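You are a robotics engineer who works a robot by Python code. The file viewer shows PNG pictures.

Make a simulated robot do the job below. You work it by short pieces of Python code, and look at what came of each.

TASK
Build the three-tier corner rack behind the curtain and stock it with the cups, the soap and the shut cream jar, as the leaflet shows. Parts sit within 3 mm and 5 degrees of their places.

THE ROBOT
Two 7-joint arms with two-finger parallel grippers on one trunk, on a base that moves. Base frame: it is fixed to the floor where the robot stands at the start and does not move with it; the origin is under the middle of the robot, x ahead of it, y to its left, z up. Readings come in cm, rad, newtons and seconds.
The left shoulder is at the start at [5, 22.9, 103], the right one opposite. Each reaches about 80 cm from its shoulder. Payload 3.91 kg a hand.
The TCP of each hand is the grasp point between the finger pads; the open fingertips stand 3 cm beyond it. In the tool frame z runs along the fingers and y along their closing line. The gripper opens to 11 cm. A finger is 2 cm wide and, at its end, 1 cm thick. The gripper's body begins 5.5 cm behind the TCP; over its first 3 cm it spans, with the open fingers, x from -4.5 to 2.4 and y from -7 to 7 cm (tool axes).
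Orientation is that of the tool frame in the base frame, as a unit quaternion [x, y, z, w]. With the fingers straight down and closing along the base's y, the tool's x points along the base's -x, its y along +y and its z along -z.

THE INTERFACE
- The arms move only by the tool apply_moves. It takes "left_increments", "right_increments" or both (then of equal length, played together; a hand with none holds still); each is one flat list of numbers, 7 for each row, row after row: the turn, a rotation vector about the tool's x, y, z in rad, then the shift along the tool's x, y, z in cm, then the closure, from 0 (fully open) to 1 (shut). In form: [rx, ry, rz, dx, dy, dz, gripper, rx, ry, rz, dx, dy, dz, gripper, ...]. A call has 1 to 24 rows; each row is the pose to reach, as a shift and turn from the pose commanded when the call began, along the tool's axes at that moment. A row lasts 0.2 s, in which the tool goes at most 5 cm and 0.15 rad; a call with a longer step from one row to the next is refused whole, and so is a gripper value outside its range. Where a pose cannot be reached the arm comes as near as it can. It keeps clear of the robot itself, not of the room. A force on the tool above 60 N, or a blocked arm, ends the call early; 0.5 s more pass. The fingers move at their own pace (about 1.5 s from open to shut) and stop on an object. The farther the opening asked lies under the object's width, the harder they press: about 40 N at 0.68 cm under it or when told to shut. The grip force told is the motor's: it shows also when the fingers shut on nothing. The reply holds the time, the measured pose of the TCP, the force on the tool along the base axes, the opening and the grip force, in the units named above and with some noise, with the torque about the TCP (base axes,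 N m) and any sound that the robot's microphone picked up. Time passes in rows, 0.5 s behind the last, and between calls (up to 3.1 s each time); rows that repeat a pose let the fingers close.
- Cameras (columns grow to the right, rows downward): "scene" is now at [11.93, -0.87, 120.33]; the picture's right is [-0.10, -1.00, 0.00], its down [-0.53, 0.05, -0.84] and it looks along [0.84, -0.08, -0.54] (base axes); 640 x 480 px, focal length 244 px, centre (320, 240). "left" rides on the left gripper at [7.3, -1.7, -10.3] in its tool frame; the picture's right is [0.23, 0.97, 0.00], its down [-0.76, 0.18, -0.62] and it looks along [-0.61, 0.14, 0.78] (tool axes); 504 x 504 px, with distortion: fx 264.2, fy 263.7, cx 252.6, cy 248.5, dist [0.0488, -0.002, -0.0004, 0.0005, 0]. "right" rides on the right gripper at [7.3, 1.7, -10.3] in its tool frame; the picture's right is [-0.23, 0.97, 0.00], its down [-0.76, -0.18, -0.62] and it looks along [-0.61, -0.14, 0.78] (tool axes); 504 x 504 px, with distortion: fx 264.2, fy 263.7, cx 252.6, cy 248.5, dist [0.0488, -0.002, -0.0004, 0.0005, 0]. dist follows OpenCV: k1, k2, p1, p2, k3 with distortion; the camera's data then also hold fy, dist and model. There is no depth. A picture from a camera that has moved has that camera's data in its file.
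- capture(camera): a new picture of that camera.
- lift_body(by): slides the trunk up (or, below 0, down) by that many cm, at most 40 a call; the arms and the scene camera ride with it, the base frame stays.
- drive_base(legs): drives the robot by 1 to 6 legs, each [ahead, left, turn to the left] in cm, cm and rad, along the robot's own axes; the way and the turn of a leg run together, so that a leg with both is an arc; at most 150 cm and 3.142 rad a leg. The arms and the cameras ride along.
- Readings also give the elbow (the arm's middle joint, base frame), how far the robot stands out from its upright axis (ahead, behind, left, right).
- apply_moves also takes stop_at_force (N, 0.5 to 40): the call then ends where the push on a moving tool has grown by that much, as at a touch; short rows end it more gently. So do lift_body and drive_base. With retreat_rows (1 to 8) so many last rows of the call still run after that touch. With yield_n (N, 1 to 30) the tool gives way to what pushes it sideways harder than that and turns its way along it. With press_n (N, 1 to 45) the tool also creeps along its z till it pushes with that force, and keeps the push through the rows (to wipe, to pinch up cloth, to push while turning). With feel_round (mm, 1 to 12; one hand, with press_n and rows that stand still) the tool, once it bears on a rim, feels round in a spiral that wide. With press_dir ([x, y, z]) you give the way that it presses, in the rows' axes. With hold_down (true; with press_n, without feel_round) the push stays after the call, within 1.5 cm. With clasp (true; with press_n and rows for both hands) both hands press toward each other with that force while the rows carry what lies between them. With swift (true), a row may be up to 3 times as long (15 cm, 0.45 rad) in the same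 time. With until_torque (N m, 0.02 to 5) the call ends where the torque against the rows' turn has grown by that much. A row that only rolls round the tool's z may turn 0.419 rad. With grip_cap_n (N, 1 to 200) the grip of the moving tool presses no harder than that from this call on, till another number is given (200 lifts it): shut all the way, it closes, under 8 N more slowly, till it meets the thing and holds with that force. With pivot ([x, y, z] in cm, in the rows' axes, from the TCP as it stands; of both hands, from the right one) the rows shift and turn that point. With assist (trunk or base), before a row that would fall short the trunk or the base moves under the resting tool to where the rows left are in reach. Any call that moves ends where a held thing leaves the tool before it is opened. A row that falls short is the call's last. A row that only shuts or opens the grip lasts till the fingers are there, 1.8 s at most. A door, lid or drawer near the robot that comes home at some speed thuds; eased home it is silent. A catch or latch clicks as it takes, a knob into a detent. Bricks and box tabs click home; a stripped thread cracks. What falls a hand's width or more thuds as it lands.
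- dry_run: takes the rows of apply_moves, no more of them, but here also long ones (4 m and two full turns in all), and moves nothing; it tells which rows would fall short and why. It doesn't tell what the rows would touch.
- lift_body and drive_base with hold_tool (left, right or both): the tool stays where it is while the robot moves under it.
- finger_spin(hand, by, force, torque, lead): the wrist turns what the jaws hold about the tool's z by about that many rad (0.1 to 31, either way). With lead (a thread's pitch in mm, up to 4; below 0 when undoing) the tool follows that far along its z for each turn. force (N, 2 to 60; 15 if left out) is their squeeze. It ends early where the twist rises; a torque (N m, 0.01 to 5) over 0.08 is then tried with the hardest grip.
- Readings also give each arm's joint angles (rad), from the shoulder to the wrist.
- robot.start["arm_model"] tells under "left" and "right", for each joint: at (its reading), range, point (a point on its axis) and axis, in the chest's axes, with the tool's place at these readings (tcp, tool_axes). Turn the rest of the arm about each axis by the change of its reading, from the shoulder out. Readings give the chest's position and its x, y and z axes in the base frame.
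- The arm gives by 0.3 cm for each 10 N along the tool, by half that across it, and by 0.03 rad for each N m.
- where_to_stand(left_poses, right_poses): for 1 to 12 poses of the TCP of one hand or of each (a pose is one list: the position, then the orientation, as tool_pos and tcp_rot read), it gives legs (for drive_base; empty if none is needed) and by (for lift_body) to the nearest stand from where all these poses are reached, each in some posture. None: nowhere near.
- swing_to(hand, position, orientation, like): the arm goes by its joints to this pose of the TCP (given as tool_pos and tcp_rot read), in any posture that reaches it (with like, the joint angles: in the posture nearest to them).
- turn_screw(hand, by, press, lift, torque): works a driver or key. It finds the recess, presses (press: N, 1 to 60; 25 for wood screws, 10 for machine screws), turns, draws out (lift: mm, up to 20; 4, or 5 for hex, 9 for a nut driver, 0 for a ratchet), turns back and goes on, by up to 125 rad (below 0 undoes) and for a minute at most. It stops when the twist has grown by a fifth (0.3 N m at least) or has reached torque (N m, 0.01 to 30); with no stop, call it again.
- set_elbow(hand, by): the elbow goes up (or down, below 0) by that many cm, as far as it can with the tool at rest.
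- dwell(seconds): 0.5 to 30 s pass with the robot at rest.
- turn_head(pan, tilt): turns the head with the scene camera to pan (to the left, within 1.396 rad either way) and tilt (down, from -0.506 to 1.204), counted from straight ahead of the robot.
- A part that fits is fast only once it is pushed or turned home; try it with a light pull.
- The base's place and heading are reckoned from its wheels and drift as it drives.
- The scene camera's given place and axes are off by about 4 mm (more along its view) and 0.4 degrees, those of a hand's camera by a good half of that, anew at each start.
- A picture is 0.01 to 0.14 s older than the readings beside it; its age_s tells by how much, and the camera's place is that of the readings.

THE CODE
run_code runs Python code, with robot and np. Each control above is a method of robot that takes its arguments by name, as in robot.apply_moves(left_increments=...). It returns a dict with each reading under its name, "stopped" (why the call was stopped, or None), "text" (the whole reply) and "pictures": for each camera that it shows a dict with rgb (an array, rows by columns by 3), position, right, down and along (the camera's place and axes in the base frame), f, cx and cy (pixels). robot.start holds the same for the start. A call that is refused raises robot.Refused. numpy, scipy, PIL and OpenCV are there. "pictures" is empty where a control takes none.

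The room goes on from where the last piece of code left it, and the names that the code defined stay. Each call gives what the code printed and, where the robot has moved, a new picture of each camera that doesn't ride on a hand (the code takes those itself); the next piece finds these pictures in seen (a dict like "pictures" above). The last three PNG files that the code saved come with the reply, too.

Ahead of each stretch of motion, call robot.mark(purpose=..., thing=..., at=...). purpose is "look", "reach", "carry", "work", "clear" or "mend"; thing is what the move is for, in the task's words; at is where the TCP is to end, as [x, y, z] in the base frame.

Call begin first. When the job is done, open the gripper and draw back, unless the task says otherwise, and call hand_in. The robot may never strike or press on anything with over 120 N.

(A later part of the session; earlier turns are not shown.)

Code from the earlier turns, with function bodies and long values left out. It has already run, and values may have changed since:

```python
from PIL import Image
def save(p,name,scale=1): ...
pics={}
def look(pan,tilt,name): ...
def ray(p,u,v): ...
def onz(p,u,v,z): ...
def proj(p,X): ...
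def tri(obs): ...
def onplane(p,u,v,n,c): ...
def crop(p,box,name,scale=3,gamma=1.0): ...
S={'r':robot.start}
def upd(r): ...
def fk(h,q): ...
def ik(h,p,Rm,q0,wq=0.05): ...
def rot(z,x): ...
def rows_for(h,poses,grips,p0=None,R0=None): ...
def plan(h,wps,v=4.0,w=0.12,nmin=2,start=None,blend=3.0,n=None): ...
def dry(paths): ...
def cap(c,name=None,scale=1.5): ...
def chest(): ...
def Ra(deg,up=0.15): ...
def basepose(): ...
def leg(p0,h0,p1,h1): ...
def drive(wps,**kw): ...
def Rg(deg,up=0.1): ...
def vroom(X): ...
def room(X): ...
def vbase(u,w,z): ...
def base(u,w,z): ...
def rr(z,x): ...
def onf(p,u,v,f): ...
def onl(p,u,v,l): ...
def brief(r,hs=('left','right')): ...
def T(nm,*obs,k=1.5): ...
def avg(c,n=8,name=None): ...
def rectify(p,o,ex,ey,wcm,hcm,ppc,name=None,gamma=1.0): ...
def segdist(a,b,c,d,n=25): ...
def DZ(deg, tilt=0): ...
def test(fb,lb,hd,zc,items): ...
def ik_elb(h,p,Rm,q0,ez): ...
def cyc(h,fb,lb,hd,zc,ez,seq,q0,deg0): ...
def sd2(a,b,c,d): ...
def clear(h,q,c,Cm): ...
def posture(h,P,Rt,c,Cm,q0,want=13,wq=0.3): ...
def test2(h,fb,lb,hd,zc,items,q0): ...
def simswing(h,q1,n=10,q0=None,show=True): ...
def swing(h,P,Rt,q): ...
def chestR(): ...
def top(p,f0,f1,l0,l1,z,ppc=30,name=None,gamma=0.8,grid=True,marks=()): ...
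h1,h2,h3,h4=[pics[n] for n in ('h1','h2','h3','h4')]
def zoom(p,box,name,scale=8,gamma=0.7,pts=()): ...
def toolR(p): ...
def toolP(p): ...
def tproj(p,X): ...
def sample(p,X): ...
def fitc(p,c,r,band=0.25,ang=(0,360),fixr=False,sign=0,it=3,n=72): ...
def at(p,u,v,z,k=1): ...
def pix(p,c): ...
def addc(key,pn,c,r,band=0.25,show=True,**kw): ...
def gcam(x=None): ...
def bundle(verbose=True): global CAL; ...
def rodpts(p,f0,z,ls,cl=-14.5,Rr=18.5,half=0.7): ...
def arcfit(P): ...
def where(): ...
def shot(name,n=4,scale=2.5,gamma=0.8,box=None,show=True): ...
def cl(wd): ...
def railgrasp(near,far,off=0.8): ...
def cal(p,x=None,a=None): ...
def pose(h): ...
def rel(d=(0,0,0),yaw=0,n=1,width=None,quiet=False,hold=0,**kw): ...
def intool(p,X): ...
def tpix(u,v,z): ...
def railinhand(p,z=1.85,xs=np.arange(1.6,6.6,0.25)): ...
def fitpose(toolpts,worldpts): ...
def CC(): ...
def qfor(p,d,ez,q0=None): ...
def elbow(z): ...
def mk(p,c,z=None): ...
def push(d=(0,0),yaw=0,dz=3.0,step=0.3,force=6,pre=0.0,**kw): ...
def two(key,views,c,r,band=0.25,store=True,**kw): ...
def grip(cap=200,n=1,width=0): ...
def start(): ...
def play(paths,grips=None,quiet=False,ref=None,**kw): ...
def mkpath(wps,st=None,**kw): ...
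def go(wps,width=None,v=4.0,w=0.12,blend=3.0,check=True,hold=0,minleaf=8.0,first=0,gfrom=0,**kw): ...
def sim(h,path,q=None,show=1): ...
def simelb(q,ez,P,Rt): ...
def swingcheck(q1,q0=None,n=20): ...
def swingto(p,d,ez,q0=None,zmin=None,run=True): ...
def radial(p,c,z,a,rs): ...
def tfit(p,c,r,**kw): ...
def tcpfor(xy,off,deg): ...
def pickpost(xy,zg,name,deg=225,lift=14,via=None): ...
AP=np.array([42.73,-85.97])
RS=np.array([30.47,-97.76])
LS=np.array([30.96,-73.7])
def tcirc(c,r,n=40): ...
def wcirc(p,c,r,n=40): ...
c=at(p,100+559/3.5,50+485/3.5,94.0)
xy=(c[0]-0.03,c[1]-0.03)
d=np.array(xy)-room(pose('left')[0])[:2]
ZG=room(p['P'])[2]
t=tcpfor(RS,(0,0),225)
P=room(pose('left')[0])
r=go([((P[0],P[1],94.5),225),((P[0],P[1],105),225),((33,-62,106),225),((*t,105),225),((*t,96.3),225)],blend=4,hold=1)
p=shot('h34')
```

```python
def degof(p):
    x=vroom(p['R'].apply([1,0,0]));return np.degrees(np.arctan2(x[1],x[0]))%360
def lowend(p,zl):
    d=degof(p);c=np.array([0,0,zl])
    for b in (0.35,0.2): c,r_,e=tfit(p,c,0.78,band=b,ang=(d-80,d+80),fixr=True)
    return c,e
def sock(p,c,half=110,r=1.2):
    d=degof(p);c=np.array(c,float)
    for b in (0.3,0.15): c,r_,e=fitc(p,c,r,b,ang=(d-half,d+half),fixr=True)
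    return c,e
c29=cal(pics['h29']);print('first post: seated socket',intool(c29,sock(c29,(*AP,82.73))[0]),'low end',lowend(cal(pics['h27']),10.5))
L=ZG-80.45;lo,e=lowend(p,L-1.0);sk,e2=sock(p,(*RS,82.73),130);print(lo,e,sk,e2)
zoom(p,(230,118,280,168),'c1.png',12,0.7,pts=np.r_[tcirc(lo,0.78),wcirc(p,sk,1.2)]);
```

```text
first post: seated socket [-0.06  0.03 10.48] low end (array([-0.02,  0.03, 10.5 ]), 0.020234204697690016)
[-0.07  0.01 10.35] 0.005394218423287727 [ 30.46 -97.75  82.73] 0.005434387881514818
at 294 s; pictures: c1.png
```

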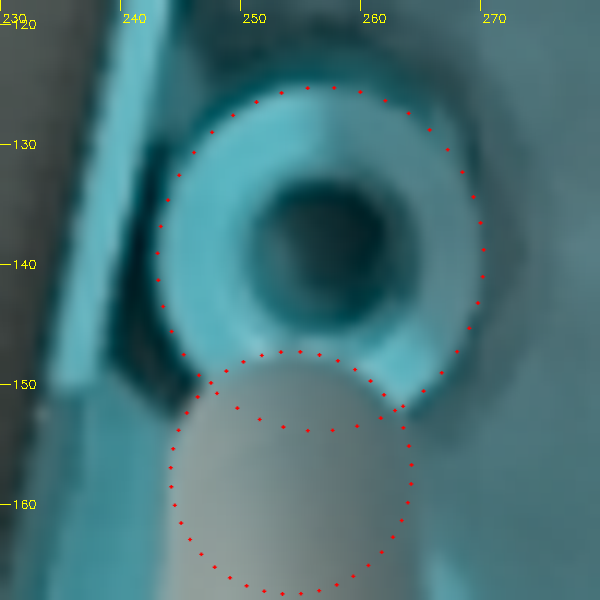

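```python
NP=[40]
def nm():
    NP[0]+=1;return 'k%d'%NP[0]
def insert(p,tipT,sk,sockfn,gap=0.45,force=24,depth=1.0):
    """tipT: tip in tool coordinates; sk: mouth in room coordinates"""
    tip=room(p['P']+p['R'].apply(tipT));d=sk-tip
    r=rel((d[0],d[1],d[2]+gap),n=max(1,int(np.ceil(abs(d[2]+gap)/1.2))),hold=1,quiet=True)
    p=shot(nm(),n=2,show=False);sk2,e=sockfn(p,sk);tip=room(p['P']+p['R'].apply(tipT));d=sk2-tip
    print('mouth',sk2,'e %.3f'%e,'left',d)
    if np.linalg.norm(d[:2])>0.45: print('large offset');return None
    r=push((d[0],d[1]),dz=-d[2]+depth+1.5,step=0.25,force=force,pre=0.05)
    p=shot(nm(),n=2,show=False);tip=room(p['P']+p['R'].apply(tipT));print('tip depth %.2f'%(sk[2]-tip[2]));return p
robot.mark(purpose="work", thing="long post", at=list(base(*RS,93.1)))
p=insert(p,np.array([lo[0]-0.03,lo[1],L]),sk,sock)
zoom(p,(225,125,285,185),'c1.png',8,0.7);
```

```text
TCP [ 30.36 -97.72  94.29] deg 224.98 tilt mrad [-0.05 -2.66]
mouth [ 30.45 -97.74  82.73] e 0.011 left [ 0.03 -0.07 -0.21]
t=297.8 stopped=stopped in row 12 (left hand): the force on the tool changed by as much as was asked; the commanded pose now lies on the row's line, as far along as the tool got
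 left: room [ 30.39 -97.69  93.15] F [-0.44  2.38  3.6 ] w 1.47 gf 40.0 elbow [ 19.09 -71.2  119.55] q [ 1.47  0.45 -1.77  0.93 -1.5   1.32 -1.11]
  >> heard: snap
TCP [ 30.51 -97.71  93.1 ] deg 225.07 tilt mrad [ 0.42 -1.34]
torque [ 0.03 -0.01 -0.04]
tip depth 0.98
at 298 s; pictures: scene, c1.png
```

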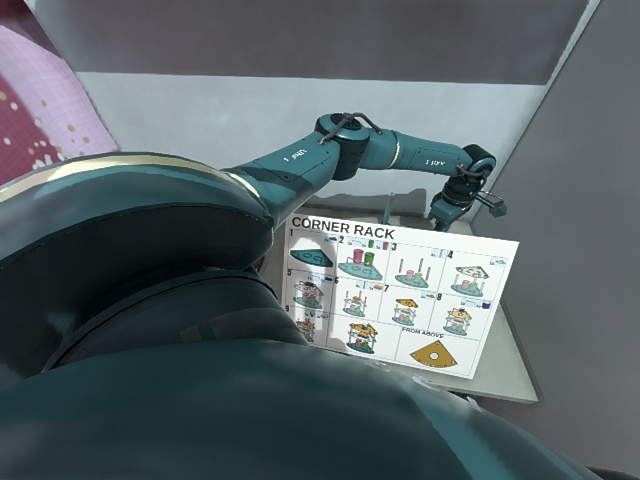

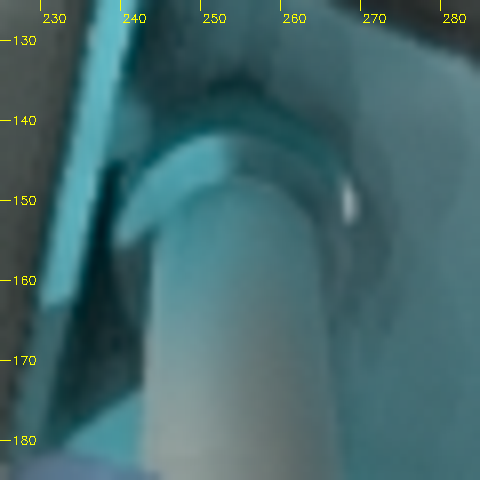

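```python
robot.mark(purpose="clear", thing="long post", at=list(base(*RS,101)))
r=grip(200,width=3.6)
robot.mark(purpose="reach", thing="long post", at=list(base(43.45,-40.35,92)))
P=room(pose('left')[0])
r=go([((P[0],P[1],103),225),((34,-65,105),205),((43.2,-40.6,103),185),((43.3,-40.4,99.5),185)],blend=4,hold=1)
p=shot('h35',box=(100,50,400,300),scale=3.5)
```

```text
t=298.7 stopped=None
 left: room [ 30.37 -97.67  93.16] F [-0.12  0.38 -0.1 ] w 3.55 gf 0.0 elbow [ 19.23 -71.02 119.51] q [ 1.47  0.46 -1.77  0.94 -1.5   1.32 -1.11]
sim 19 [ 43.3 -40.4  99.5] elb [ 13.53 -38.88 122.43] q [ 1.67  1.57 -1.84  0.92 -1.46  1.43 -2.94] e0.00 leaf 23.4 least 12.4
t=303.5 stopped=None
 left: room [ 43.32 -40.56  99.56] F [0.45 0.25 0.8 ] w 3.55 gf 0.0 elbow [ 13.5  -38.84 121.88] q [ 1.51  1.57 -1.68  0.94 -1.47  1.44 -2.92]
TCP [ 43.32 -40.6   99.56] deg 184.99 tilt mrad [1.9  3.96]
at 304 s; pictures: scene, h35.png
```

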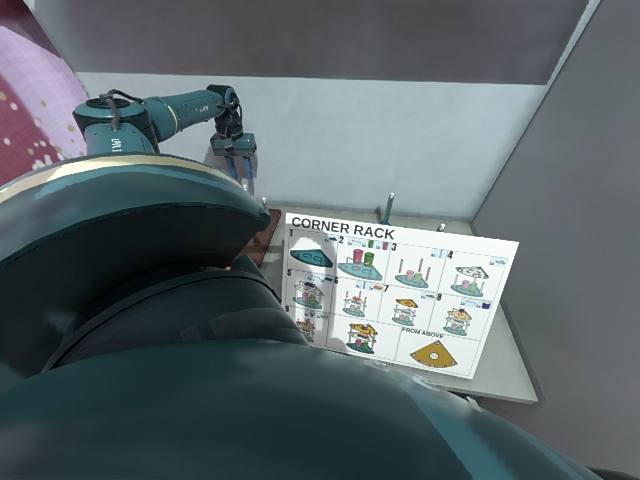

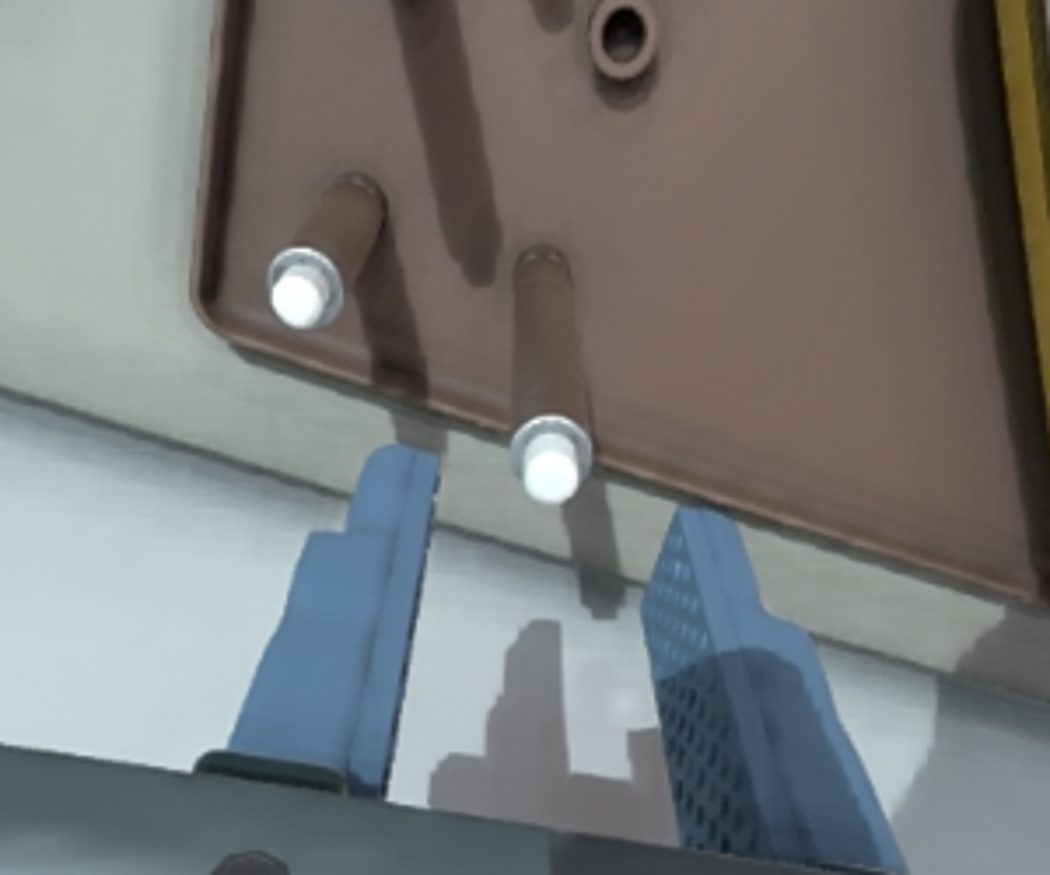

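```python
def takepost(xy,zg,deg):
    r=go([((*xy,zg+5),deg),((*xy,zg),deg)],v=3,hold=1)
    d=np.array(xy)-room(pose('left')[0])[:2]
    if np.linalg.norm(d)>0.1: r=rel((d[0],d[1],0),width=0,hold=2,grip_cap_n=200)
    else: r=grip(200)
    assert 1.3<r['left_gripper_width']<1.6
    return room(pose('left')[0])
c=at(p,100+551/3.5,50+478/3.5,94.0);print(c)
P=takepost((c[0]-0.03,c[1]),92.0,193);L=P[2]-80.45
t=LS
robot.mark(purpose="carry", thing="long post", at=list(base(*t,93.2)))
r=go([((P[0],P[1],94.5),193),((P[0]-0.5,P[1],104),193),((33,-60,104),205),((*t,103),210),((*t,96.3),210)],blend=4,hold=1)
p=shot('h36')
lo,e=lowend(p,L-1.0);sk,e2=sock(p,(*LS,82.73),130);print(lo,e,sk,e2)
```

```text
[ 43.49 -40.37  94.  ]
sim 3 [ 43.46 -40.37  92.  ] elb [ 15.14 -40.88 121.09] q [ 1.32  1.47 -1.81  0.81 -1.24  1.21 -2.87] e0.00 leaf 21.5 least 21.5
t=304.9 stopped=None
 left: room [ 43.35 -40.73  92.07] F [0.26 0.19 0.9 ] w 3.55 gf 0.0 elbow [ 14.84 -40.9  121.17] q [ 1.31  1.48 -1.79  0.84 -1.26  1.2  -2.85]
TCP [ 43.37 -40.65  91.98] deg 192.87 tilt mrad [0.1  2.38]
t=305.5 stopped=None
 left: room [ 43.35 -40.34  92.01] F [-0.3   0.95  0.  ] w 1.49 gf 39.7 elbow [ 15.05 -40.77 121.46] q [ 1.31  1.48 -1.79  0.82 -1.25  1.21 -2.86]
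TCP [ 43.45 -40.31  91.95] deg 192.90 tilt mrad [0.83 2.74]
sim 14 [ 30.96 -73.7   96.3 ] elb [ 18.68 -46.84 120.97] q [ 1.42  1.26 -1.62  1.69 -1.64  1.39 -1.41] e0.00 leaf 12.6 least 12.6
t=309.1 stopped=None
 left: room [ 31.   -73.82  96.59] F [0.41 0.03 0.  ] w 1.47 gf 40.1 elbow [ 18.88 -47.03 121.41] q [ 1.44  1.25 -1.63  1.69 -1.64  1.39 -1.4 ]
TCP [ 31.08 -73.83  96.58] deg 210.22 tilt mrad [ 1.54 -4.83]
[-0.04  0.01 10.5 ] 0.0112765144882424 [ 31.02 -73.77  82.73] 0.005448328736747344
at 309 s; pictures: scene, h36.png
```

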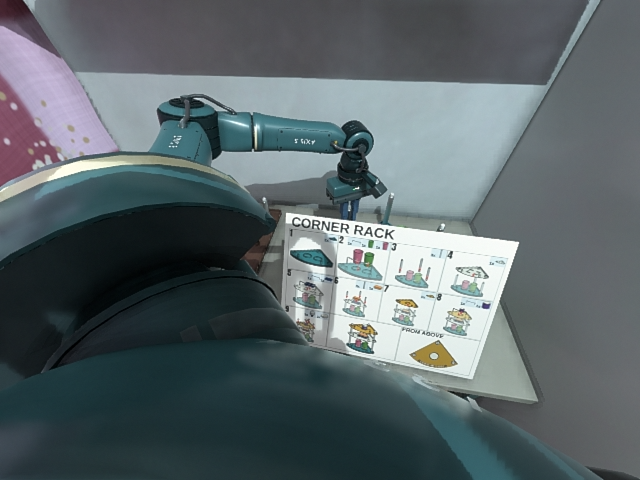

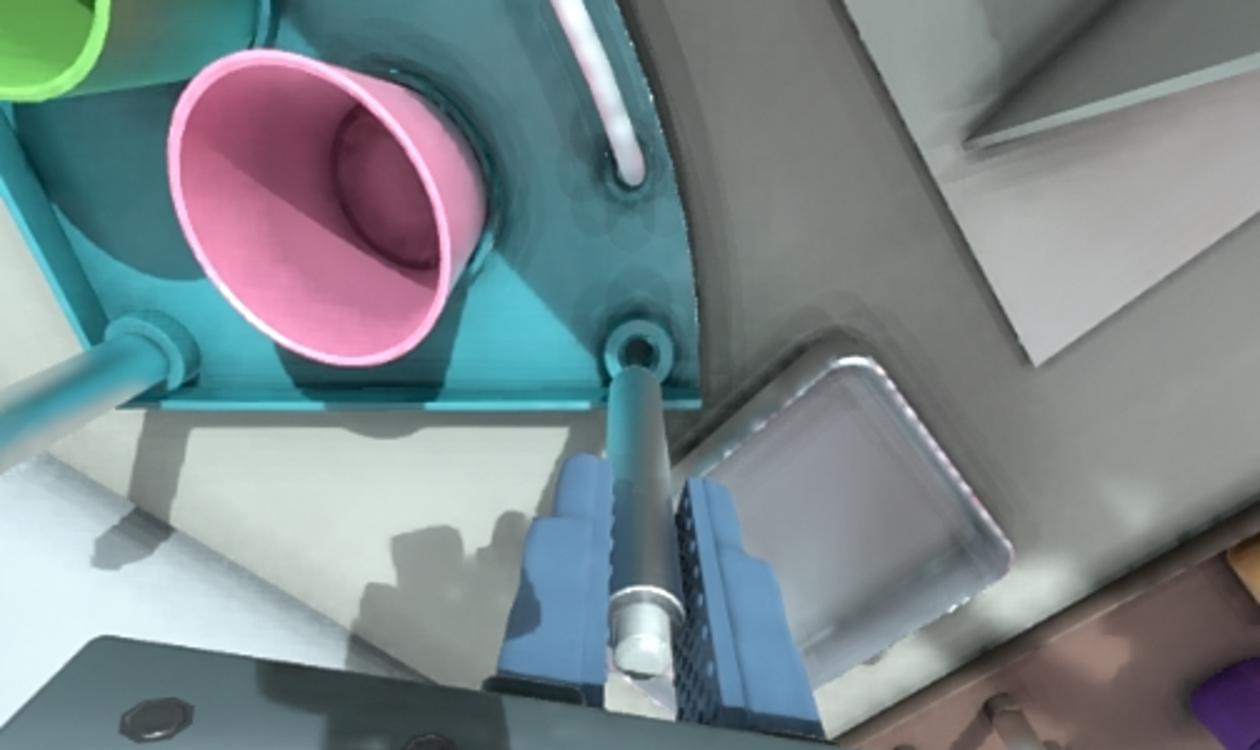

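```python
robot.mark(purpose="work", thing="long post", at=list(base(*LS,93.1)))
p=insert(p,np.array([lo[0]-0.03,lo[1],L]),sk,sock)
```

```text
TCP [ 30.89 -73.54  94.52] deg 210.21 tilt mrad [ 0.74 -3.73]
mouth [ 31.01 -73.65  82.73] e 0.010 left [ 0.05 -0.11 -0.29]
t=312.7 stopped=stopped in row 12 (left hand): the force on the tool changed by as much as was asked; the commanded pose now lies on the row's line, as far along as the tool got
 left: room [ 30.87 -73.8   93.35] F [-2.66  1.78  4.9 ] w 1.46 gf 40.1 elbow [ 18.96 -47.32 119.79] q [ 1.37  1.23 -1.64  1.66 -1.67  1.31 -1.4 ]
  >> heard: snap
TCP [ 30.9  -73.83  93.29] deg 210.13 tilt mrad [ 0.95 -0.95]
torque [0.06 0.09 0.02]
tip depth 0.95
at 313 s; pictures: scene
```

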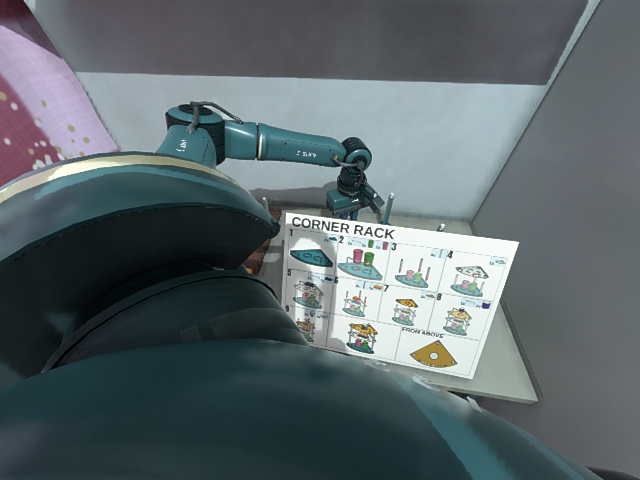

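```python
robot.mark(purpose="clear", thing="long post", at=list(base(31,-82,109)))
r=grip(200,width=3.6)
P=room(pose('left')[0])
r=go([((P[0],P[1],102),210),((31.5,-82,109),195)],width=11,gfrom=3,blend=4,hold=1)
p=shot('h37')
```

```text
t=313.6 stopped=None
 left: room [ 30.96 -73.82  93.43] F [-0.43  1.02 -0.6 ] w 3.53 gf 0.0 elbow [ 18.96 -47.32 120.17] q [ 1.37  1.23 -1.64  1.66 -1.67  1.31 -1.4 ]
sim 5 [ 31.5 -82.  109. ] elb [ 21.01 -54.07 124.2 ] q [ 1.64  1.01 -1.51  1.52 -1.54  1.7  -1.6 ] e0.00 leaf 16.9 least 12.2
t=315.5 stopped=None
 left: room [ 31.45 -81.84 109.11] F [-0.2  -1.01  1.2 ] w 11.0 gf 0.1 elbow [ 21.05 -53.96 124.15] q [ 1.65  1.01 -1.51  1.52 -1.53  1.7  -1.6 ]
TCP [ 31.47 -81.83 108.98] deg 194.98 tilt mrad [-4.93  0.08]
at 315 s; pictures: scene, h37.png
```

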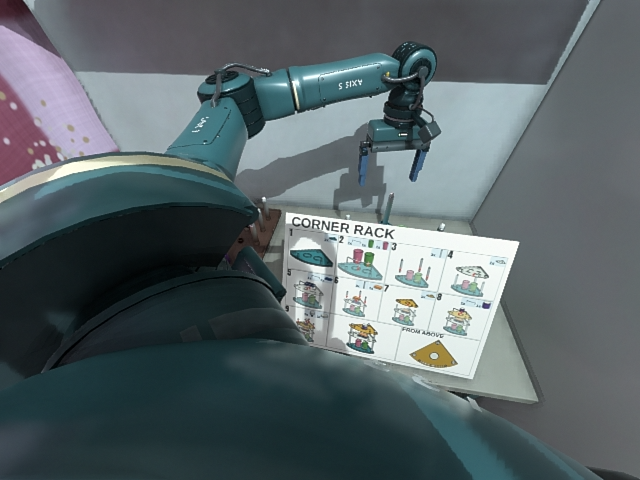

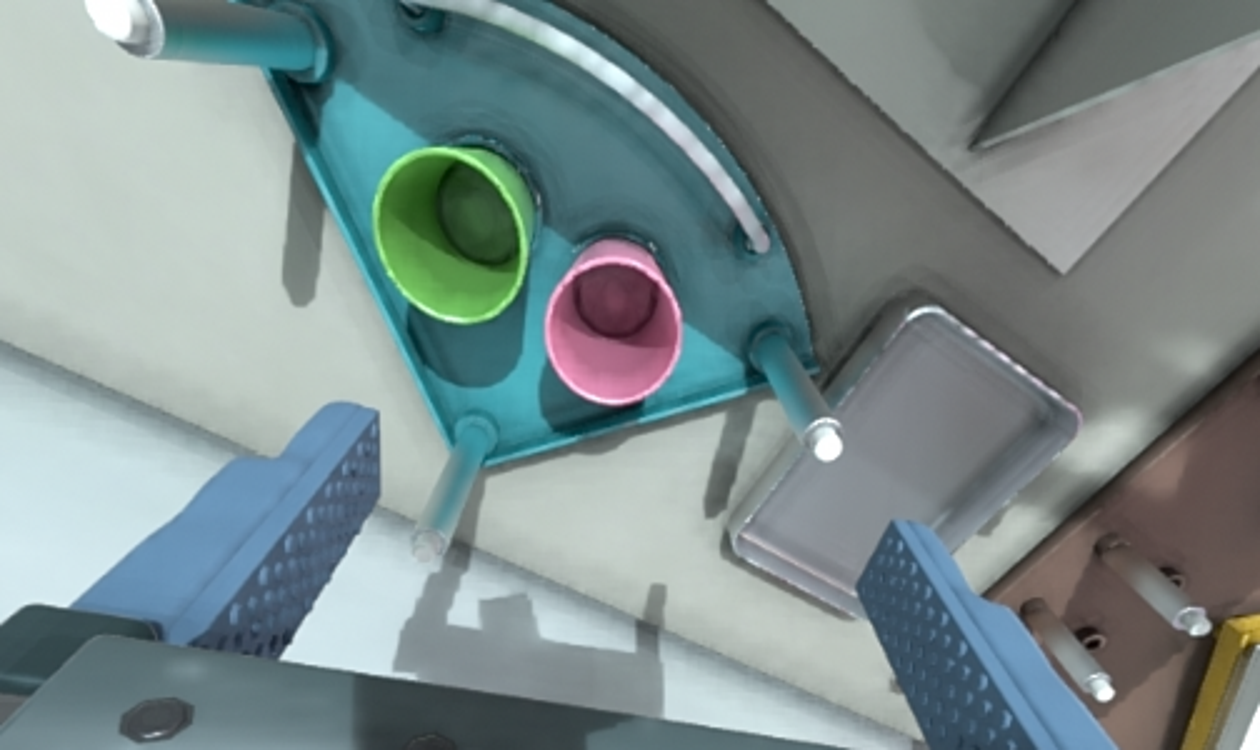

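```python
ZT=95.25
ims=[np.hstack([top(p,c[0]-2,c[0]+2,c[1]-2,c[1]+2,z,100,gamma=0.9,marks=[(*c,r_)]) for c in (LS,AP,RS)]) for z,r_ in ((ZT,0.47),(82.73,1.2))]
Image.fromarray(np.vstack(ims)).save('c1.png')
```

```text
at 315 s; pictures: c1.png
```

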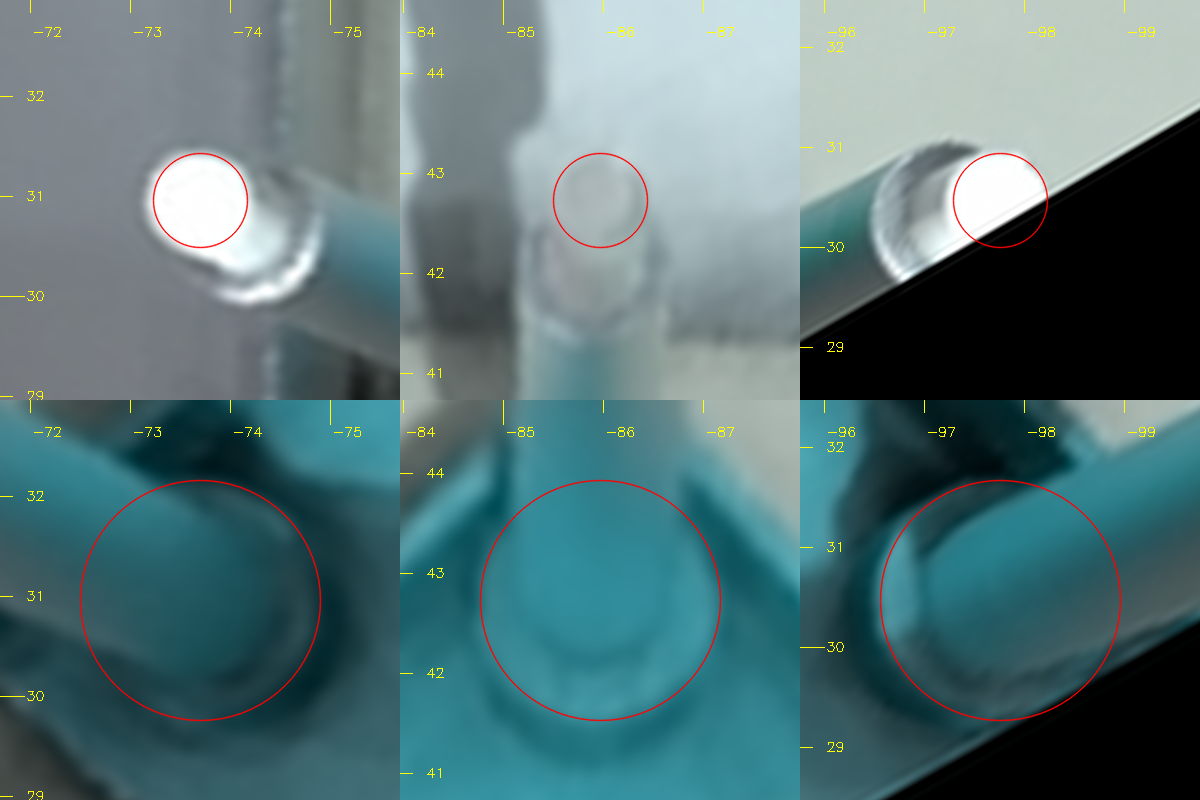

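```python
robot.mark(purpose="reach", thing="white shelf", at=list(base(33.5,-18.5,87.5)))
r=go([((31,-55,106),235),((31,-25,103),280)],blend=8,hold=1)
p=shot('h38')
```

```text
sim 15 [ 31. -25. 103.] elb [  1.44 -30.51 122.13] q [ 1.61  2.04 -1.6   1.16 -1.59  1.57 -1.51] e0.00 leaf 29.2 least 17.3
t=319.3 stopped=None
 left: room [ 31.   -25.19 102.93] F [ 0.37 -0.51  0.3 ] w 11.0 gf 0.1 elbow [  1.5  -30.24 122.84] q [ 1.57  2.05 -1.6   1.16 -1.55  1.54 -1.51]
TCP [ 31.06 -25.1  102.86] deg 279.83 tilt mrad [ 5.83 -2.05]
at 319 s; pictures: scene, h38.png
```

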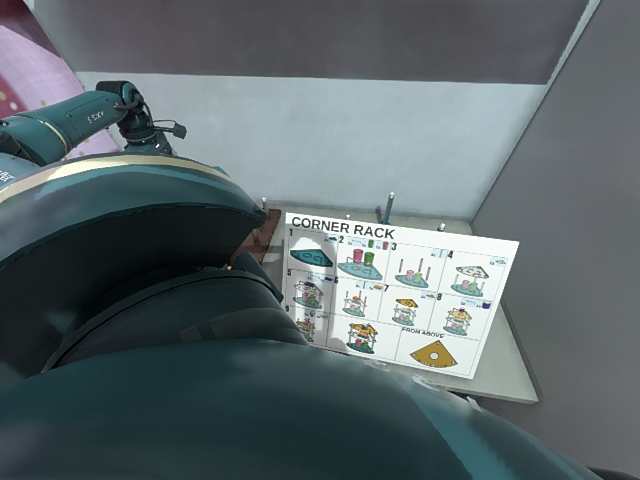

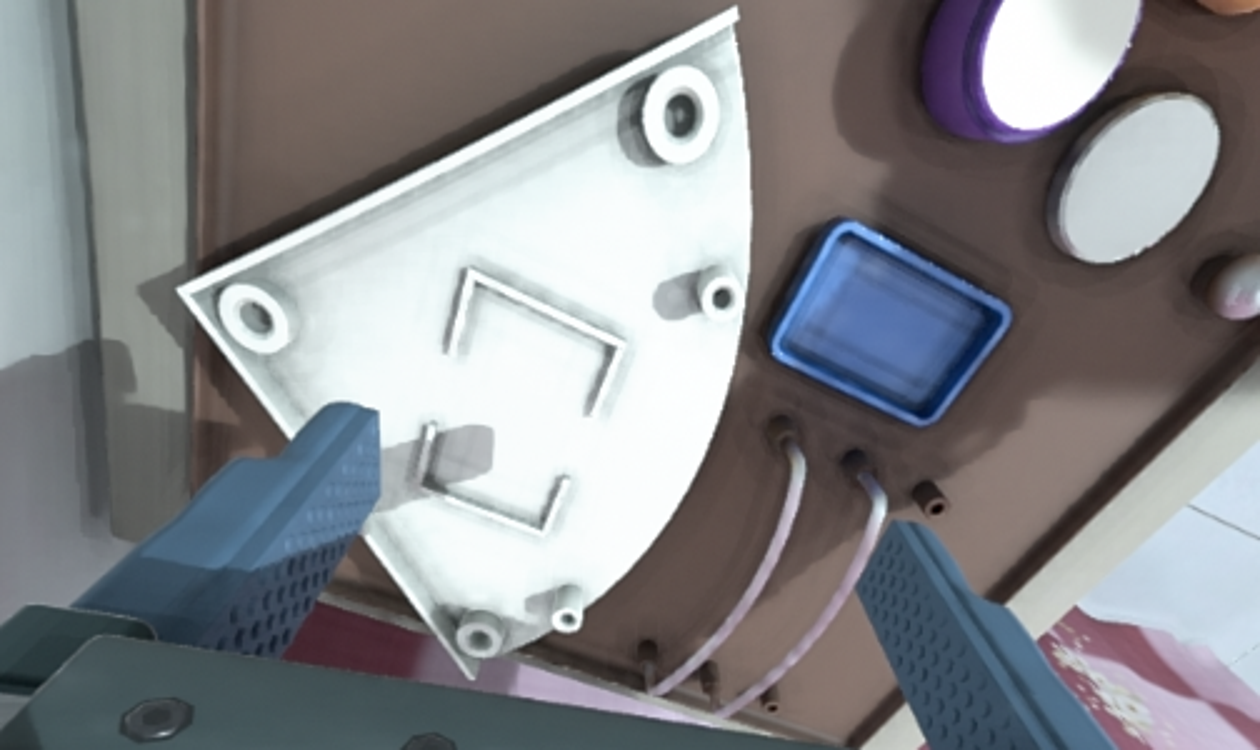

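```python
c38=p;c4=cal(h4);c32=cal(pics['h32']);c25=cal(pics['h25']);c16=cal(pics['h16']);c3=cal(h3)
T('WR',(c38,680,115),(c25,722,520),(c3,524,574),k=2.5)
T('WL',(c38,479,634),(c4,125,491),k=2.5)
T('WrailL',(c38,567,620),(c4,197,429),k=2.5)
T('WrailR',(c38,719,298),(c16,42,457),k=2.5)
T('rib front-left corner',(c38,545,533),(c4,122,296),k=2.5)
T('rib end',(c38,564,481),(c4,97,182),k=2.5)
T('rib front-right corner',(c38,622,344),(c16,47,513),k=2.5)
top(p,23,49,-36,-2,85.3,34,'c1.png',gamma=2.2);
zoom(h4,(0,0,140,230),'c2.png',4.5,2.0);
```

```text
WR [ 32.28 -31.65  85.55] [0.03, 0.08, 0.09]
WL [32.81 -7.59 85.49] [0.01, 0.01]
WrailL [ 29.02 -11.54  86.94] [0.06, 0.06]
WrailR [ 28.84 -27.54  86.82] [0.02, 0.02]
rib front-left corner [ 31.46 -14.79  85.12] [0.03, 0.03]
rib end [ 31.47 -17.8   85.  ] [0.13, 0.13]
rib front-right corner [ 31.34 -24.35  85.02] [0.07, 0.07]
at 319 s; pictures: c1.png, c2.png
```

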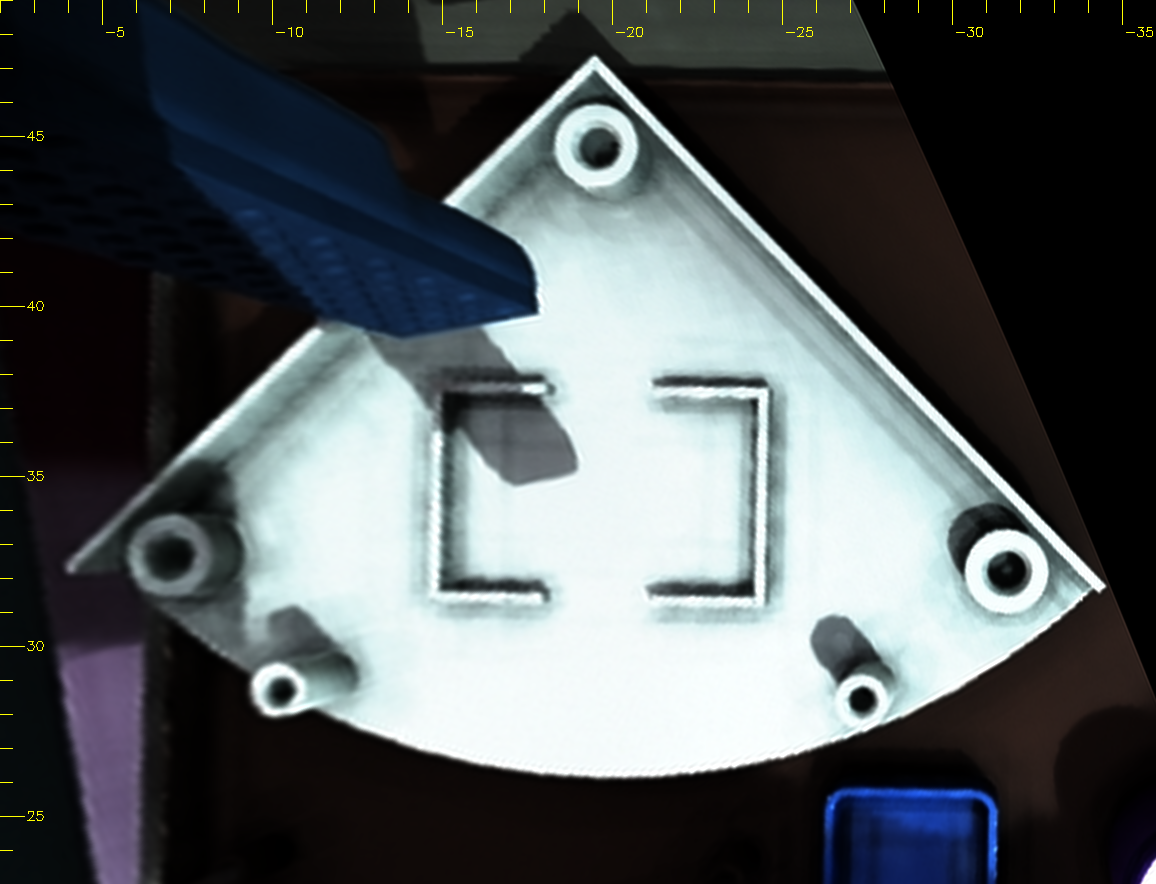

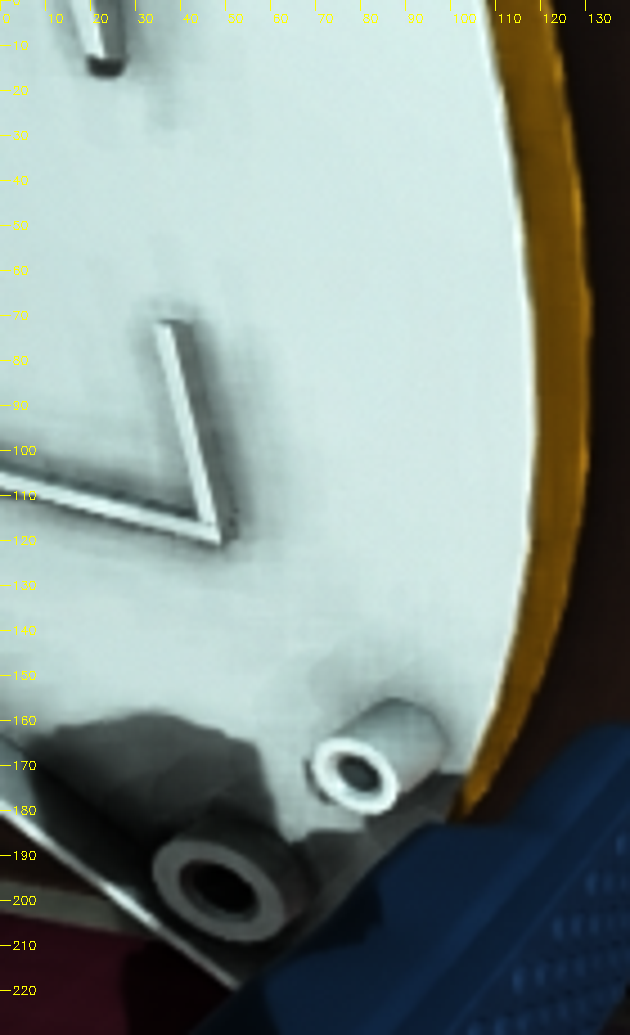

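```python
print(where())
p=shot('h39',scale=2)
```

```text
TCP [ 31.06 -25.1  102.86] deg 279.83 tilt mrad [ 5.83 -2.05]
None
at 319 s; pictures: h39.png
```

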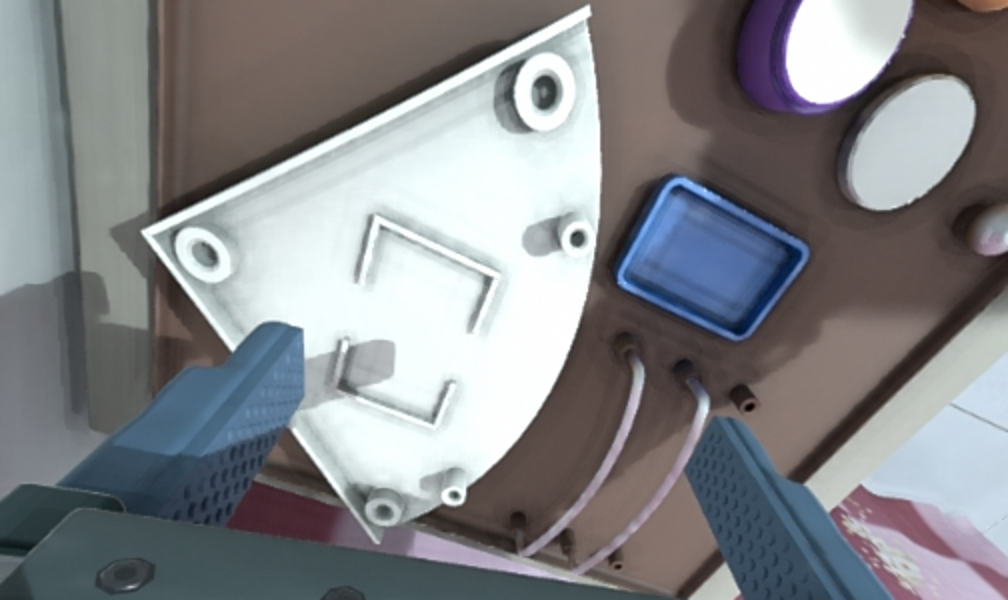

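```python
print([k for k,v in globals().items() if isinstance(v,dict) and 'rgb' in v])
print(list(pics.keys())[-20:])
print(p.keys())
top(p,24,50,-37,-3,85.05,ppc=30,name='t39')
for nm,c in [('WR',(32.28,-31.65,85.5)),('WL',(32.81,-7.59,85.5)),('WA',(44.6,-19.6,85.5))]:
    for r in (0.55,1.2):
        try: print(nm,r,fitc(p,c,r,band=0.3))
        except Exception as e: print(nm,e)
print(S)
```

```text
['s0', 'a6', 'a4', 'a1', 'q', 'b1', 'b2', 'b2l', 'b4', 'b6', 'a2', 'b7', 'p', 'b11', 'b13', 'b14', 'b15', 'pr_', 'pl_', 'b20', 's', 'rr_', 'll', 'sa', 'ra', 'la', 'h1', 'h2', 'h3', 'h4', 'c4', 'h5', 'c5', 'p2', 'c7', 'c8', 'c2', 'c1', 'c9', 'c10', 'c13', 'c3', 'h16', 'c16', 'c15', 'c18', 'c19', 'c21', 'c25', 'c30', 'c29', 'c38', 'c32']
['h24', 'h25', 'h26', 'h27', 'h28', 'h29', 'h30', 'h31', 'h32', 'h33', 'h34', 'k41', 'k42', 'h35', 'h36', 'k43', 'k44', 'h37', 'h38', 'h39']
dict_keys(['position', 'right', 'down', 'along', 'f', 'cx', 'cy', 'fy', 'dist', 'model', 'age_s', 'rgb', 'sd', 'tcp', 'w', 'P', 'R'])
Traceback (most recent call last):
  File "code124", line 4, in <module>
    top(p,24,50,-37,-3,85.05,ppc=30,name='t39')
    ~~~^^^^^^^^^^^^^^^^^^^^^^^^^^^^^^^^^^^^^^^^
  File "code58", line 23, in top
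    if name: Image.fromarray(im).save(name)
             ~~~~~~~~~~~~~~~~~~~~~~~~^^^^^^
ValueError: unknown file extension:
at 319 s; pictures: none, as the robot has not moved
```

```python
top(p,24,50,-37,-3,85.05,ppc=30,name='t39.png')
for nm,c in [('WR',(32.28,-31.65,85.5)),('WL',(32.81,-7.59,85.5)),('WA',(44.6,-19.6,85.5))]:
    for r in (0.55,1.2):
        try: print(nm,r,fitc(p,c,r,band=0.3))
        except Exception as e: print(nm,e)
print(S)
```

```text
WR 0.55 (array([ 32.14, -31.65,  85.5 ]), np.float64(0.630566193951373), 0.021129947567890453)
WR 1.2 (array([ 32.23, -31.59,  85.5 ]), np.float64(1.2231172491074092), 0.004485104531230952)
WL 0.55 (array([32.61, -7.24, 85.5 ]), np.float64(0.6021571873012735), 0.01483236907824738)
WL 1.2 (array([32.72, -7.75, 85.5 ]), np.float64(1.2698555085514098), 0.026980046203572118)
WA 0.55 (array([ 44.58, -19.7 ,  85.5 ]), np.float64(0.574344461487303), 0.008842580614070644)
WA 1.2 (array([ 44.66, -19.61,  85.5 ]), np.float64(1.2192648788361253), 0.007827753252530142)
{'r': {'stopped': None, 'text': "time_s: 319.3\nleft_tool_pos: [73.1, 2.52, 102.93]\nleft_tcp_rot: [0.998, -0.067, 0.002, -0.003]\nleft_force: [0.6, 0.2, 0.3]\nleft_ft_torque: [-0.05, 0.01, 0.01]\nleft_gripper_width: 11.0\nleft_grasp_force: 0.1\nleft_joint angles: [1.566, 2.047, -1.597, 1.164, -1.553, 1.538, -1.513]\nleft_elbow: [68.97, -27.12, 122.84]\nright_tool_pos: [120.69, -100.73, 46.17]\nright_tcp_rot: [0.865, 0.501, 0.007, 0.015]\nright_force: [0.1, 0.3, -0.2]\nright_ft_torque: [-0.02, 0.01, 0.01]\nright_gripper_width: 10.99\nright_grasp_force: 0.1\nright_joint angles: [-0.283, 0.435, -0.646, 0.616, -2.382, 0.183, -0.56]\nright_elbow: [115.44, -100.46, 94.82]\nleft joints allow a turn about the tool's z of: [1.396, -4.538]\ntrunk travel left (down, up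): [-44.8, 5.5]\nrobot x, y, heading: [100.12, -68.91, 0.495]\nstands out: [29.5, 29.5, 82.2, 44.2]\nchest position: [99.98, -69.09, 122.72]\nchest axes: [[0.8808, 0.4735, 0.0], [-0.4735, 0.8808, 0.0], [0.0, 0.0, 1.0]]\nhead pan, tilt: [0.901, 0.801]\nstops so far: 1", 'time_s': 319.3, 'left_tool_pos': [73.1, 2.52, 102.93], 'left_tcp_rot': [0.998, -0.067, 0.002, -0.003], 'left_force': [0.6, 0.2, 0.3], 'left_ft_torque': [-0.05, 0.01, 0.01], 'left_gripper_width': 11.0, 'left_grasp_force': 0.1, 'left_joint angles': [1.566, 2.047, -1.597, 1.164, -1.553, 1.538, -1.513], 'left_elbow': [68.97, -27.12, 122.84], 'right_tool_pos': [120.69, -100.73, 46.17], 'right_tcp_rot': [0.865, 0.501, 0.007, 0.015], 'right_force': [0.1, 0.3, -0.2], 'right_ft_torque': [-0.02, 0.01, 0.01], 'right_gripper_width': 10.99, 'right_grasp_force': 0.1, 'right_joint angles': [-0.283, 0.435, -0.646, 0.616, -2.382, 0.183, -0.56], 'right_elbow': [115.44, -100.46, 94.82], "left joints allow a turn about the tool's z of": [1.396, -4.538], 'trunk travel left (down, up)': [-44.8, 5.5], 'robot x, y, heading': [100.12, -68.91, 0.495], 'stands out': [29.5, 29.5, 82.2, 44.2], 'chest position': [99.98, -69.09, 122.72], 'chest axes': [[0.8808, 0.4735, 0.0], [-0.4735, 0.8808, 0.0], [0.0, 0.0, 1.0]], 'head pan, tilt': [0.901, 0.801], 'stops so far': 1, 'pictures': {}}, 'pp': (array([ 73.03,   2.6 , 102.86]), Rotation.from_matrix(array([[ 0.99, -0.14,  0.  ],
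                            [-0.14, -0.99,  0.  ],
                            [ 0.  , -0.01, -1.  ]]))), 'pp_t': {'stopped': None, 'text': "time_s: 319.3\nleft_tool_pos: [73.1, 2.52, 102.93]\nleft_tcp_rot: [0.998, -0.067, 0.002, -0.003]\nleft_force: [0.6, 0.2, 0.3]\nleft_ft_torque: [-0.05, 0.01, 0.01]\nleft_gripper_width: 11.0\nleft_grasp_force: 0.1\nleft_joint angles: [1.566, 2.047, -1.597, 1.164, -1.553, 1.538, -1.513]\nleft_elbow: [68.97, -27.12, 122.84]\nright_tool_pos: [120.69, -100.73, 46.17]\nright_tcp_rot: [0.865, 0.501, 0.007, 0.015]\nright_force: [0.1, 0.3, -0.2]\nright_ft_torque: [-0.02, 0.01, 0.01]\nright_gripper_width: 10.99\nright_grasp_force: 0.1\nright_joint angles: [-0.283, 0.435, -0.646, 0.616, -2.382, 0.183, -0.56]\nright_elbow: [115.44, -100.46, 94.82]\nleft joints allow a turn about the tool's z of: [1.396, -4.538]\ntrunk travel left (down, up): [-44.8, 5.5]\nrobot x, y, heading: [100.12, -68.91, 0.495]\nstands out: [29.5, 29.5, 82.2, 44.2]\nchest position: [99.98, -69.09, 122.72]\nchest axes: [[0.8808, 0.4735, 0.0], [-0.4735, 0.8808, 0.0], [0.0, 0.0, 1.0]]\nhead pan, tilt: [0.901, 0.801]\nstops so far: 1", 'time_s': 319.3, 'left_tool_pos': [73.1, 2.52, 102.93], 'left_tcp_rot': [0.998, -0.067, 0.002, -0.003], 'left_force': [0.6, 0.2, 0.3], 'left_ft_torque': [-0.05, 0.01, 0.01], 'left_gripper_width': 11.0, 'left_grasp_force': 0.1, 'left_joint angles': [1.566, 2.047, -1.597, 1.164, -1.553, 1.538, -1.513], 'left_elbow': [68.97, -27.12, 122.84], 'right_tool_pos': [120.69, -100.73, 46.17], 'right_tcp_rot': [0.865, 0.501, 0.007, 0.015], 'right_force': [0.1, 0.3, -0.2], 'right_ft_torque': [-0.02, 0.01, 0.01], 'right_gripper_width': 10.99, 'right_grasp_force': 0.1, 'right_joint angles': [-0.283, 0.435, -0.646, 0.616, -2.382, 0.183, -0.56], 'right_elbow': [115.44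, -100.46, 94.82], "left joints allow a turn about the tool's z of": [1.396, -4.538], 'trunk travel left (down, up)': [-44.8, 5.5], 'robot x, y, heading': [100.12, -68.91, 0.495], 'stands out': [29.5, 29.5, 82.2, 44.2], 'chest position': [99.98, -69.09, 122.72], 'chest axes': [[0.8808, 0.4735, 0.0], [-0.4735, 0.8808, 0.0], [0.0, 0.0, 1.0]], 'head pan, tilt': [0.901, 0.801], 'stops so far': 1, 'pictures': {}}, 'cmd': (array([ 72.92,   2.58, 103.  ]), Rotation.from_matrix(array([[ 0.99, -0.13,  0.  ],
                            [-0.13, -0.99, -0.  ],
                            [ 0.  ,  0.  , -1.  ]]))), 'minleaf': np.float64(17.300532731439485), 'maxe': np.float64(3.289794241268927e-05)}
at 319 s; pictures: t39.png
```

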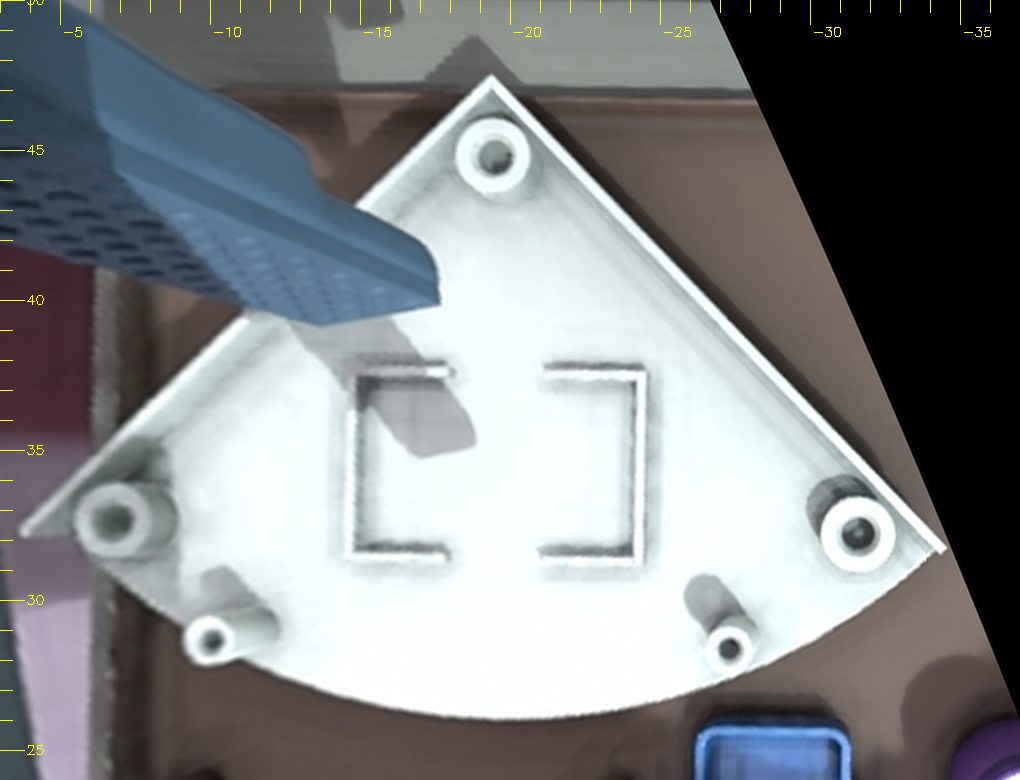

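```python
print(AP,RS,LS)
for z in (85.5,85.7,85.9,86.1):
    out=[]
    for nm,c in [('WA',(44.66,-19.61)),('WR',(32.23,-31.59)),('WL',(32.65,-7.35))]:
        P=np.array(room(*p['P'])) if False else None
        out.append(c)
    break
print(p['P'],p['R'])
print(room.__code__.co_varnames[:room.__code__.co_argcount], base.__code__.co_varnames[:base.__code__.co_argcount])
top(p,29,36.5,-12,-3.5,85.85,ppc=100,name='t39b.png',marks=[(32.65,-7.65,1.2),(32.65,-7.65,0.55)])
path=mkpath([((34.5,-19.5,98),358.85)])
print(sim('left',path))
```

```text
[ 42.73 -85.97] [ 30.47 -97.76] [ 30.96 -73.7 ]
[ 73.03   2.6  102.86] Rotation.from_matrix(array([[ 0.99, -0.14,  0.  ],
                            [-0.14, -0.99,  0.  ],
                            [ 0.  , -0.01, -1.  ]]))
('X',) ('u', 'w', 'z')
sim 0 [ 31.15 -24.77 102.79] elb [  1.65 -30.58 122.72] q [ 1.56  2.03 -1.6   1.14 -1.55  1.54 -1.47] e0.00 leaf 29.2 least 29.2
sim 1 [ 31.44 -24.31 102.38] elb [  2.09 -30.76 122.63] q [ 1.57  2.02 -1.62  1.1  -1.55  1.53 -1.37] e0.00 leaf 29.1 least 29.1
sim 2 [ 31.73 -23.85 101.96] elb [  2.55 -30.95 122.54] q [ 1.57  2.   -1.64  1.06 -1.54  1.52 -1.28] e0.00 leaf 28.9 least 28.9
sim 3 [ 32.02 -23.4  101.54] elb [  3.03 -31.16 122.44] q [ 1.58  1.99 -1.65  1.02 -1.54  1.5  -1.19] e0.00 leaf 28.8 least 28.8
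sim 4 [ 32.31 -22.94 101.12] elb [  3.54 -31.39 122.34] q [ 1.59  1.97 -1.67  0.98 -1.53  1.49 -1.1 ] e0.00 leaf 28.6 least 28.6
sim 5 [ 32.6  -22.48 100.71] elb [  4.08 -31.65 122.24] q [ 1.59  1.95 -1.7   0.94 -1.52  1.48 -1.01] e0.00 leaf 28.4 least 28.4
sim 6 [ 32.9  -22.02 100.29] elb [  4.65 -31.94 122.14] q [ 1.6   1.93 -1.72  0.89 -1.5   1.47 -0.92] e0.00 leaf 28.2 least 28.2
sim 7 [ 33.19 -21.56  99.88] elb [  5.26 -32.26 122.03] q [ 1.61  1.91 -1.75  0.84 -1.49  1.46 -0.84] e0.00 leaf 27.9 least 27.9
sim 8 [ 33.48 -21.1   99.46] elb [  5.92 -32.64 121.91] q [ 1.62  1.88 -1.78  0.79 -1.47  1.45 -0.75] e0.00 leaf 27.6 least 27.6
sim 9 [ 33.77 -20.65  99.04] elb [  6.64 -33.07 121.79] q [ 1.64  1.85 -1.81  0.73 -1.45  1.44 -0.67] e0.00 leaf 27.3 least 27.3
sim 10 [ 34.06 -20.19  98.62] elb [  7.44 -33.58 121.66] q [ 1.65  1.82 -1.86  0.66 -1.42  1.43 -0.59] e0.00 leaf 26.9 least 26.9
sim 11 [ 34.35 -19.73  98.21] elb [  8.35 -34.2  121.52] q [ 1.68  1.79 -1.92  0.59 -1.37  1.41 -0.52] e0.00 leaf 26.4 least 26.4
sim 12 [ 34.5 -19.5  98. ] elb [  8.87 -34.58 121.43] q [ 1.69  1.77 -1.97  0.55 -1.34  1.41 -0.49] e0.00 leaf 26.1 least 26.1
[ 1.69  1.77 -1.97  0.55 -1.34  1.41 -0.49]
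at 319 s; pictures: t39b.png
```

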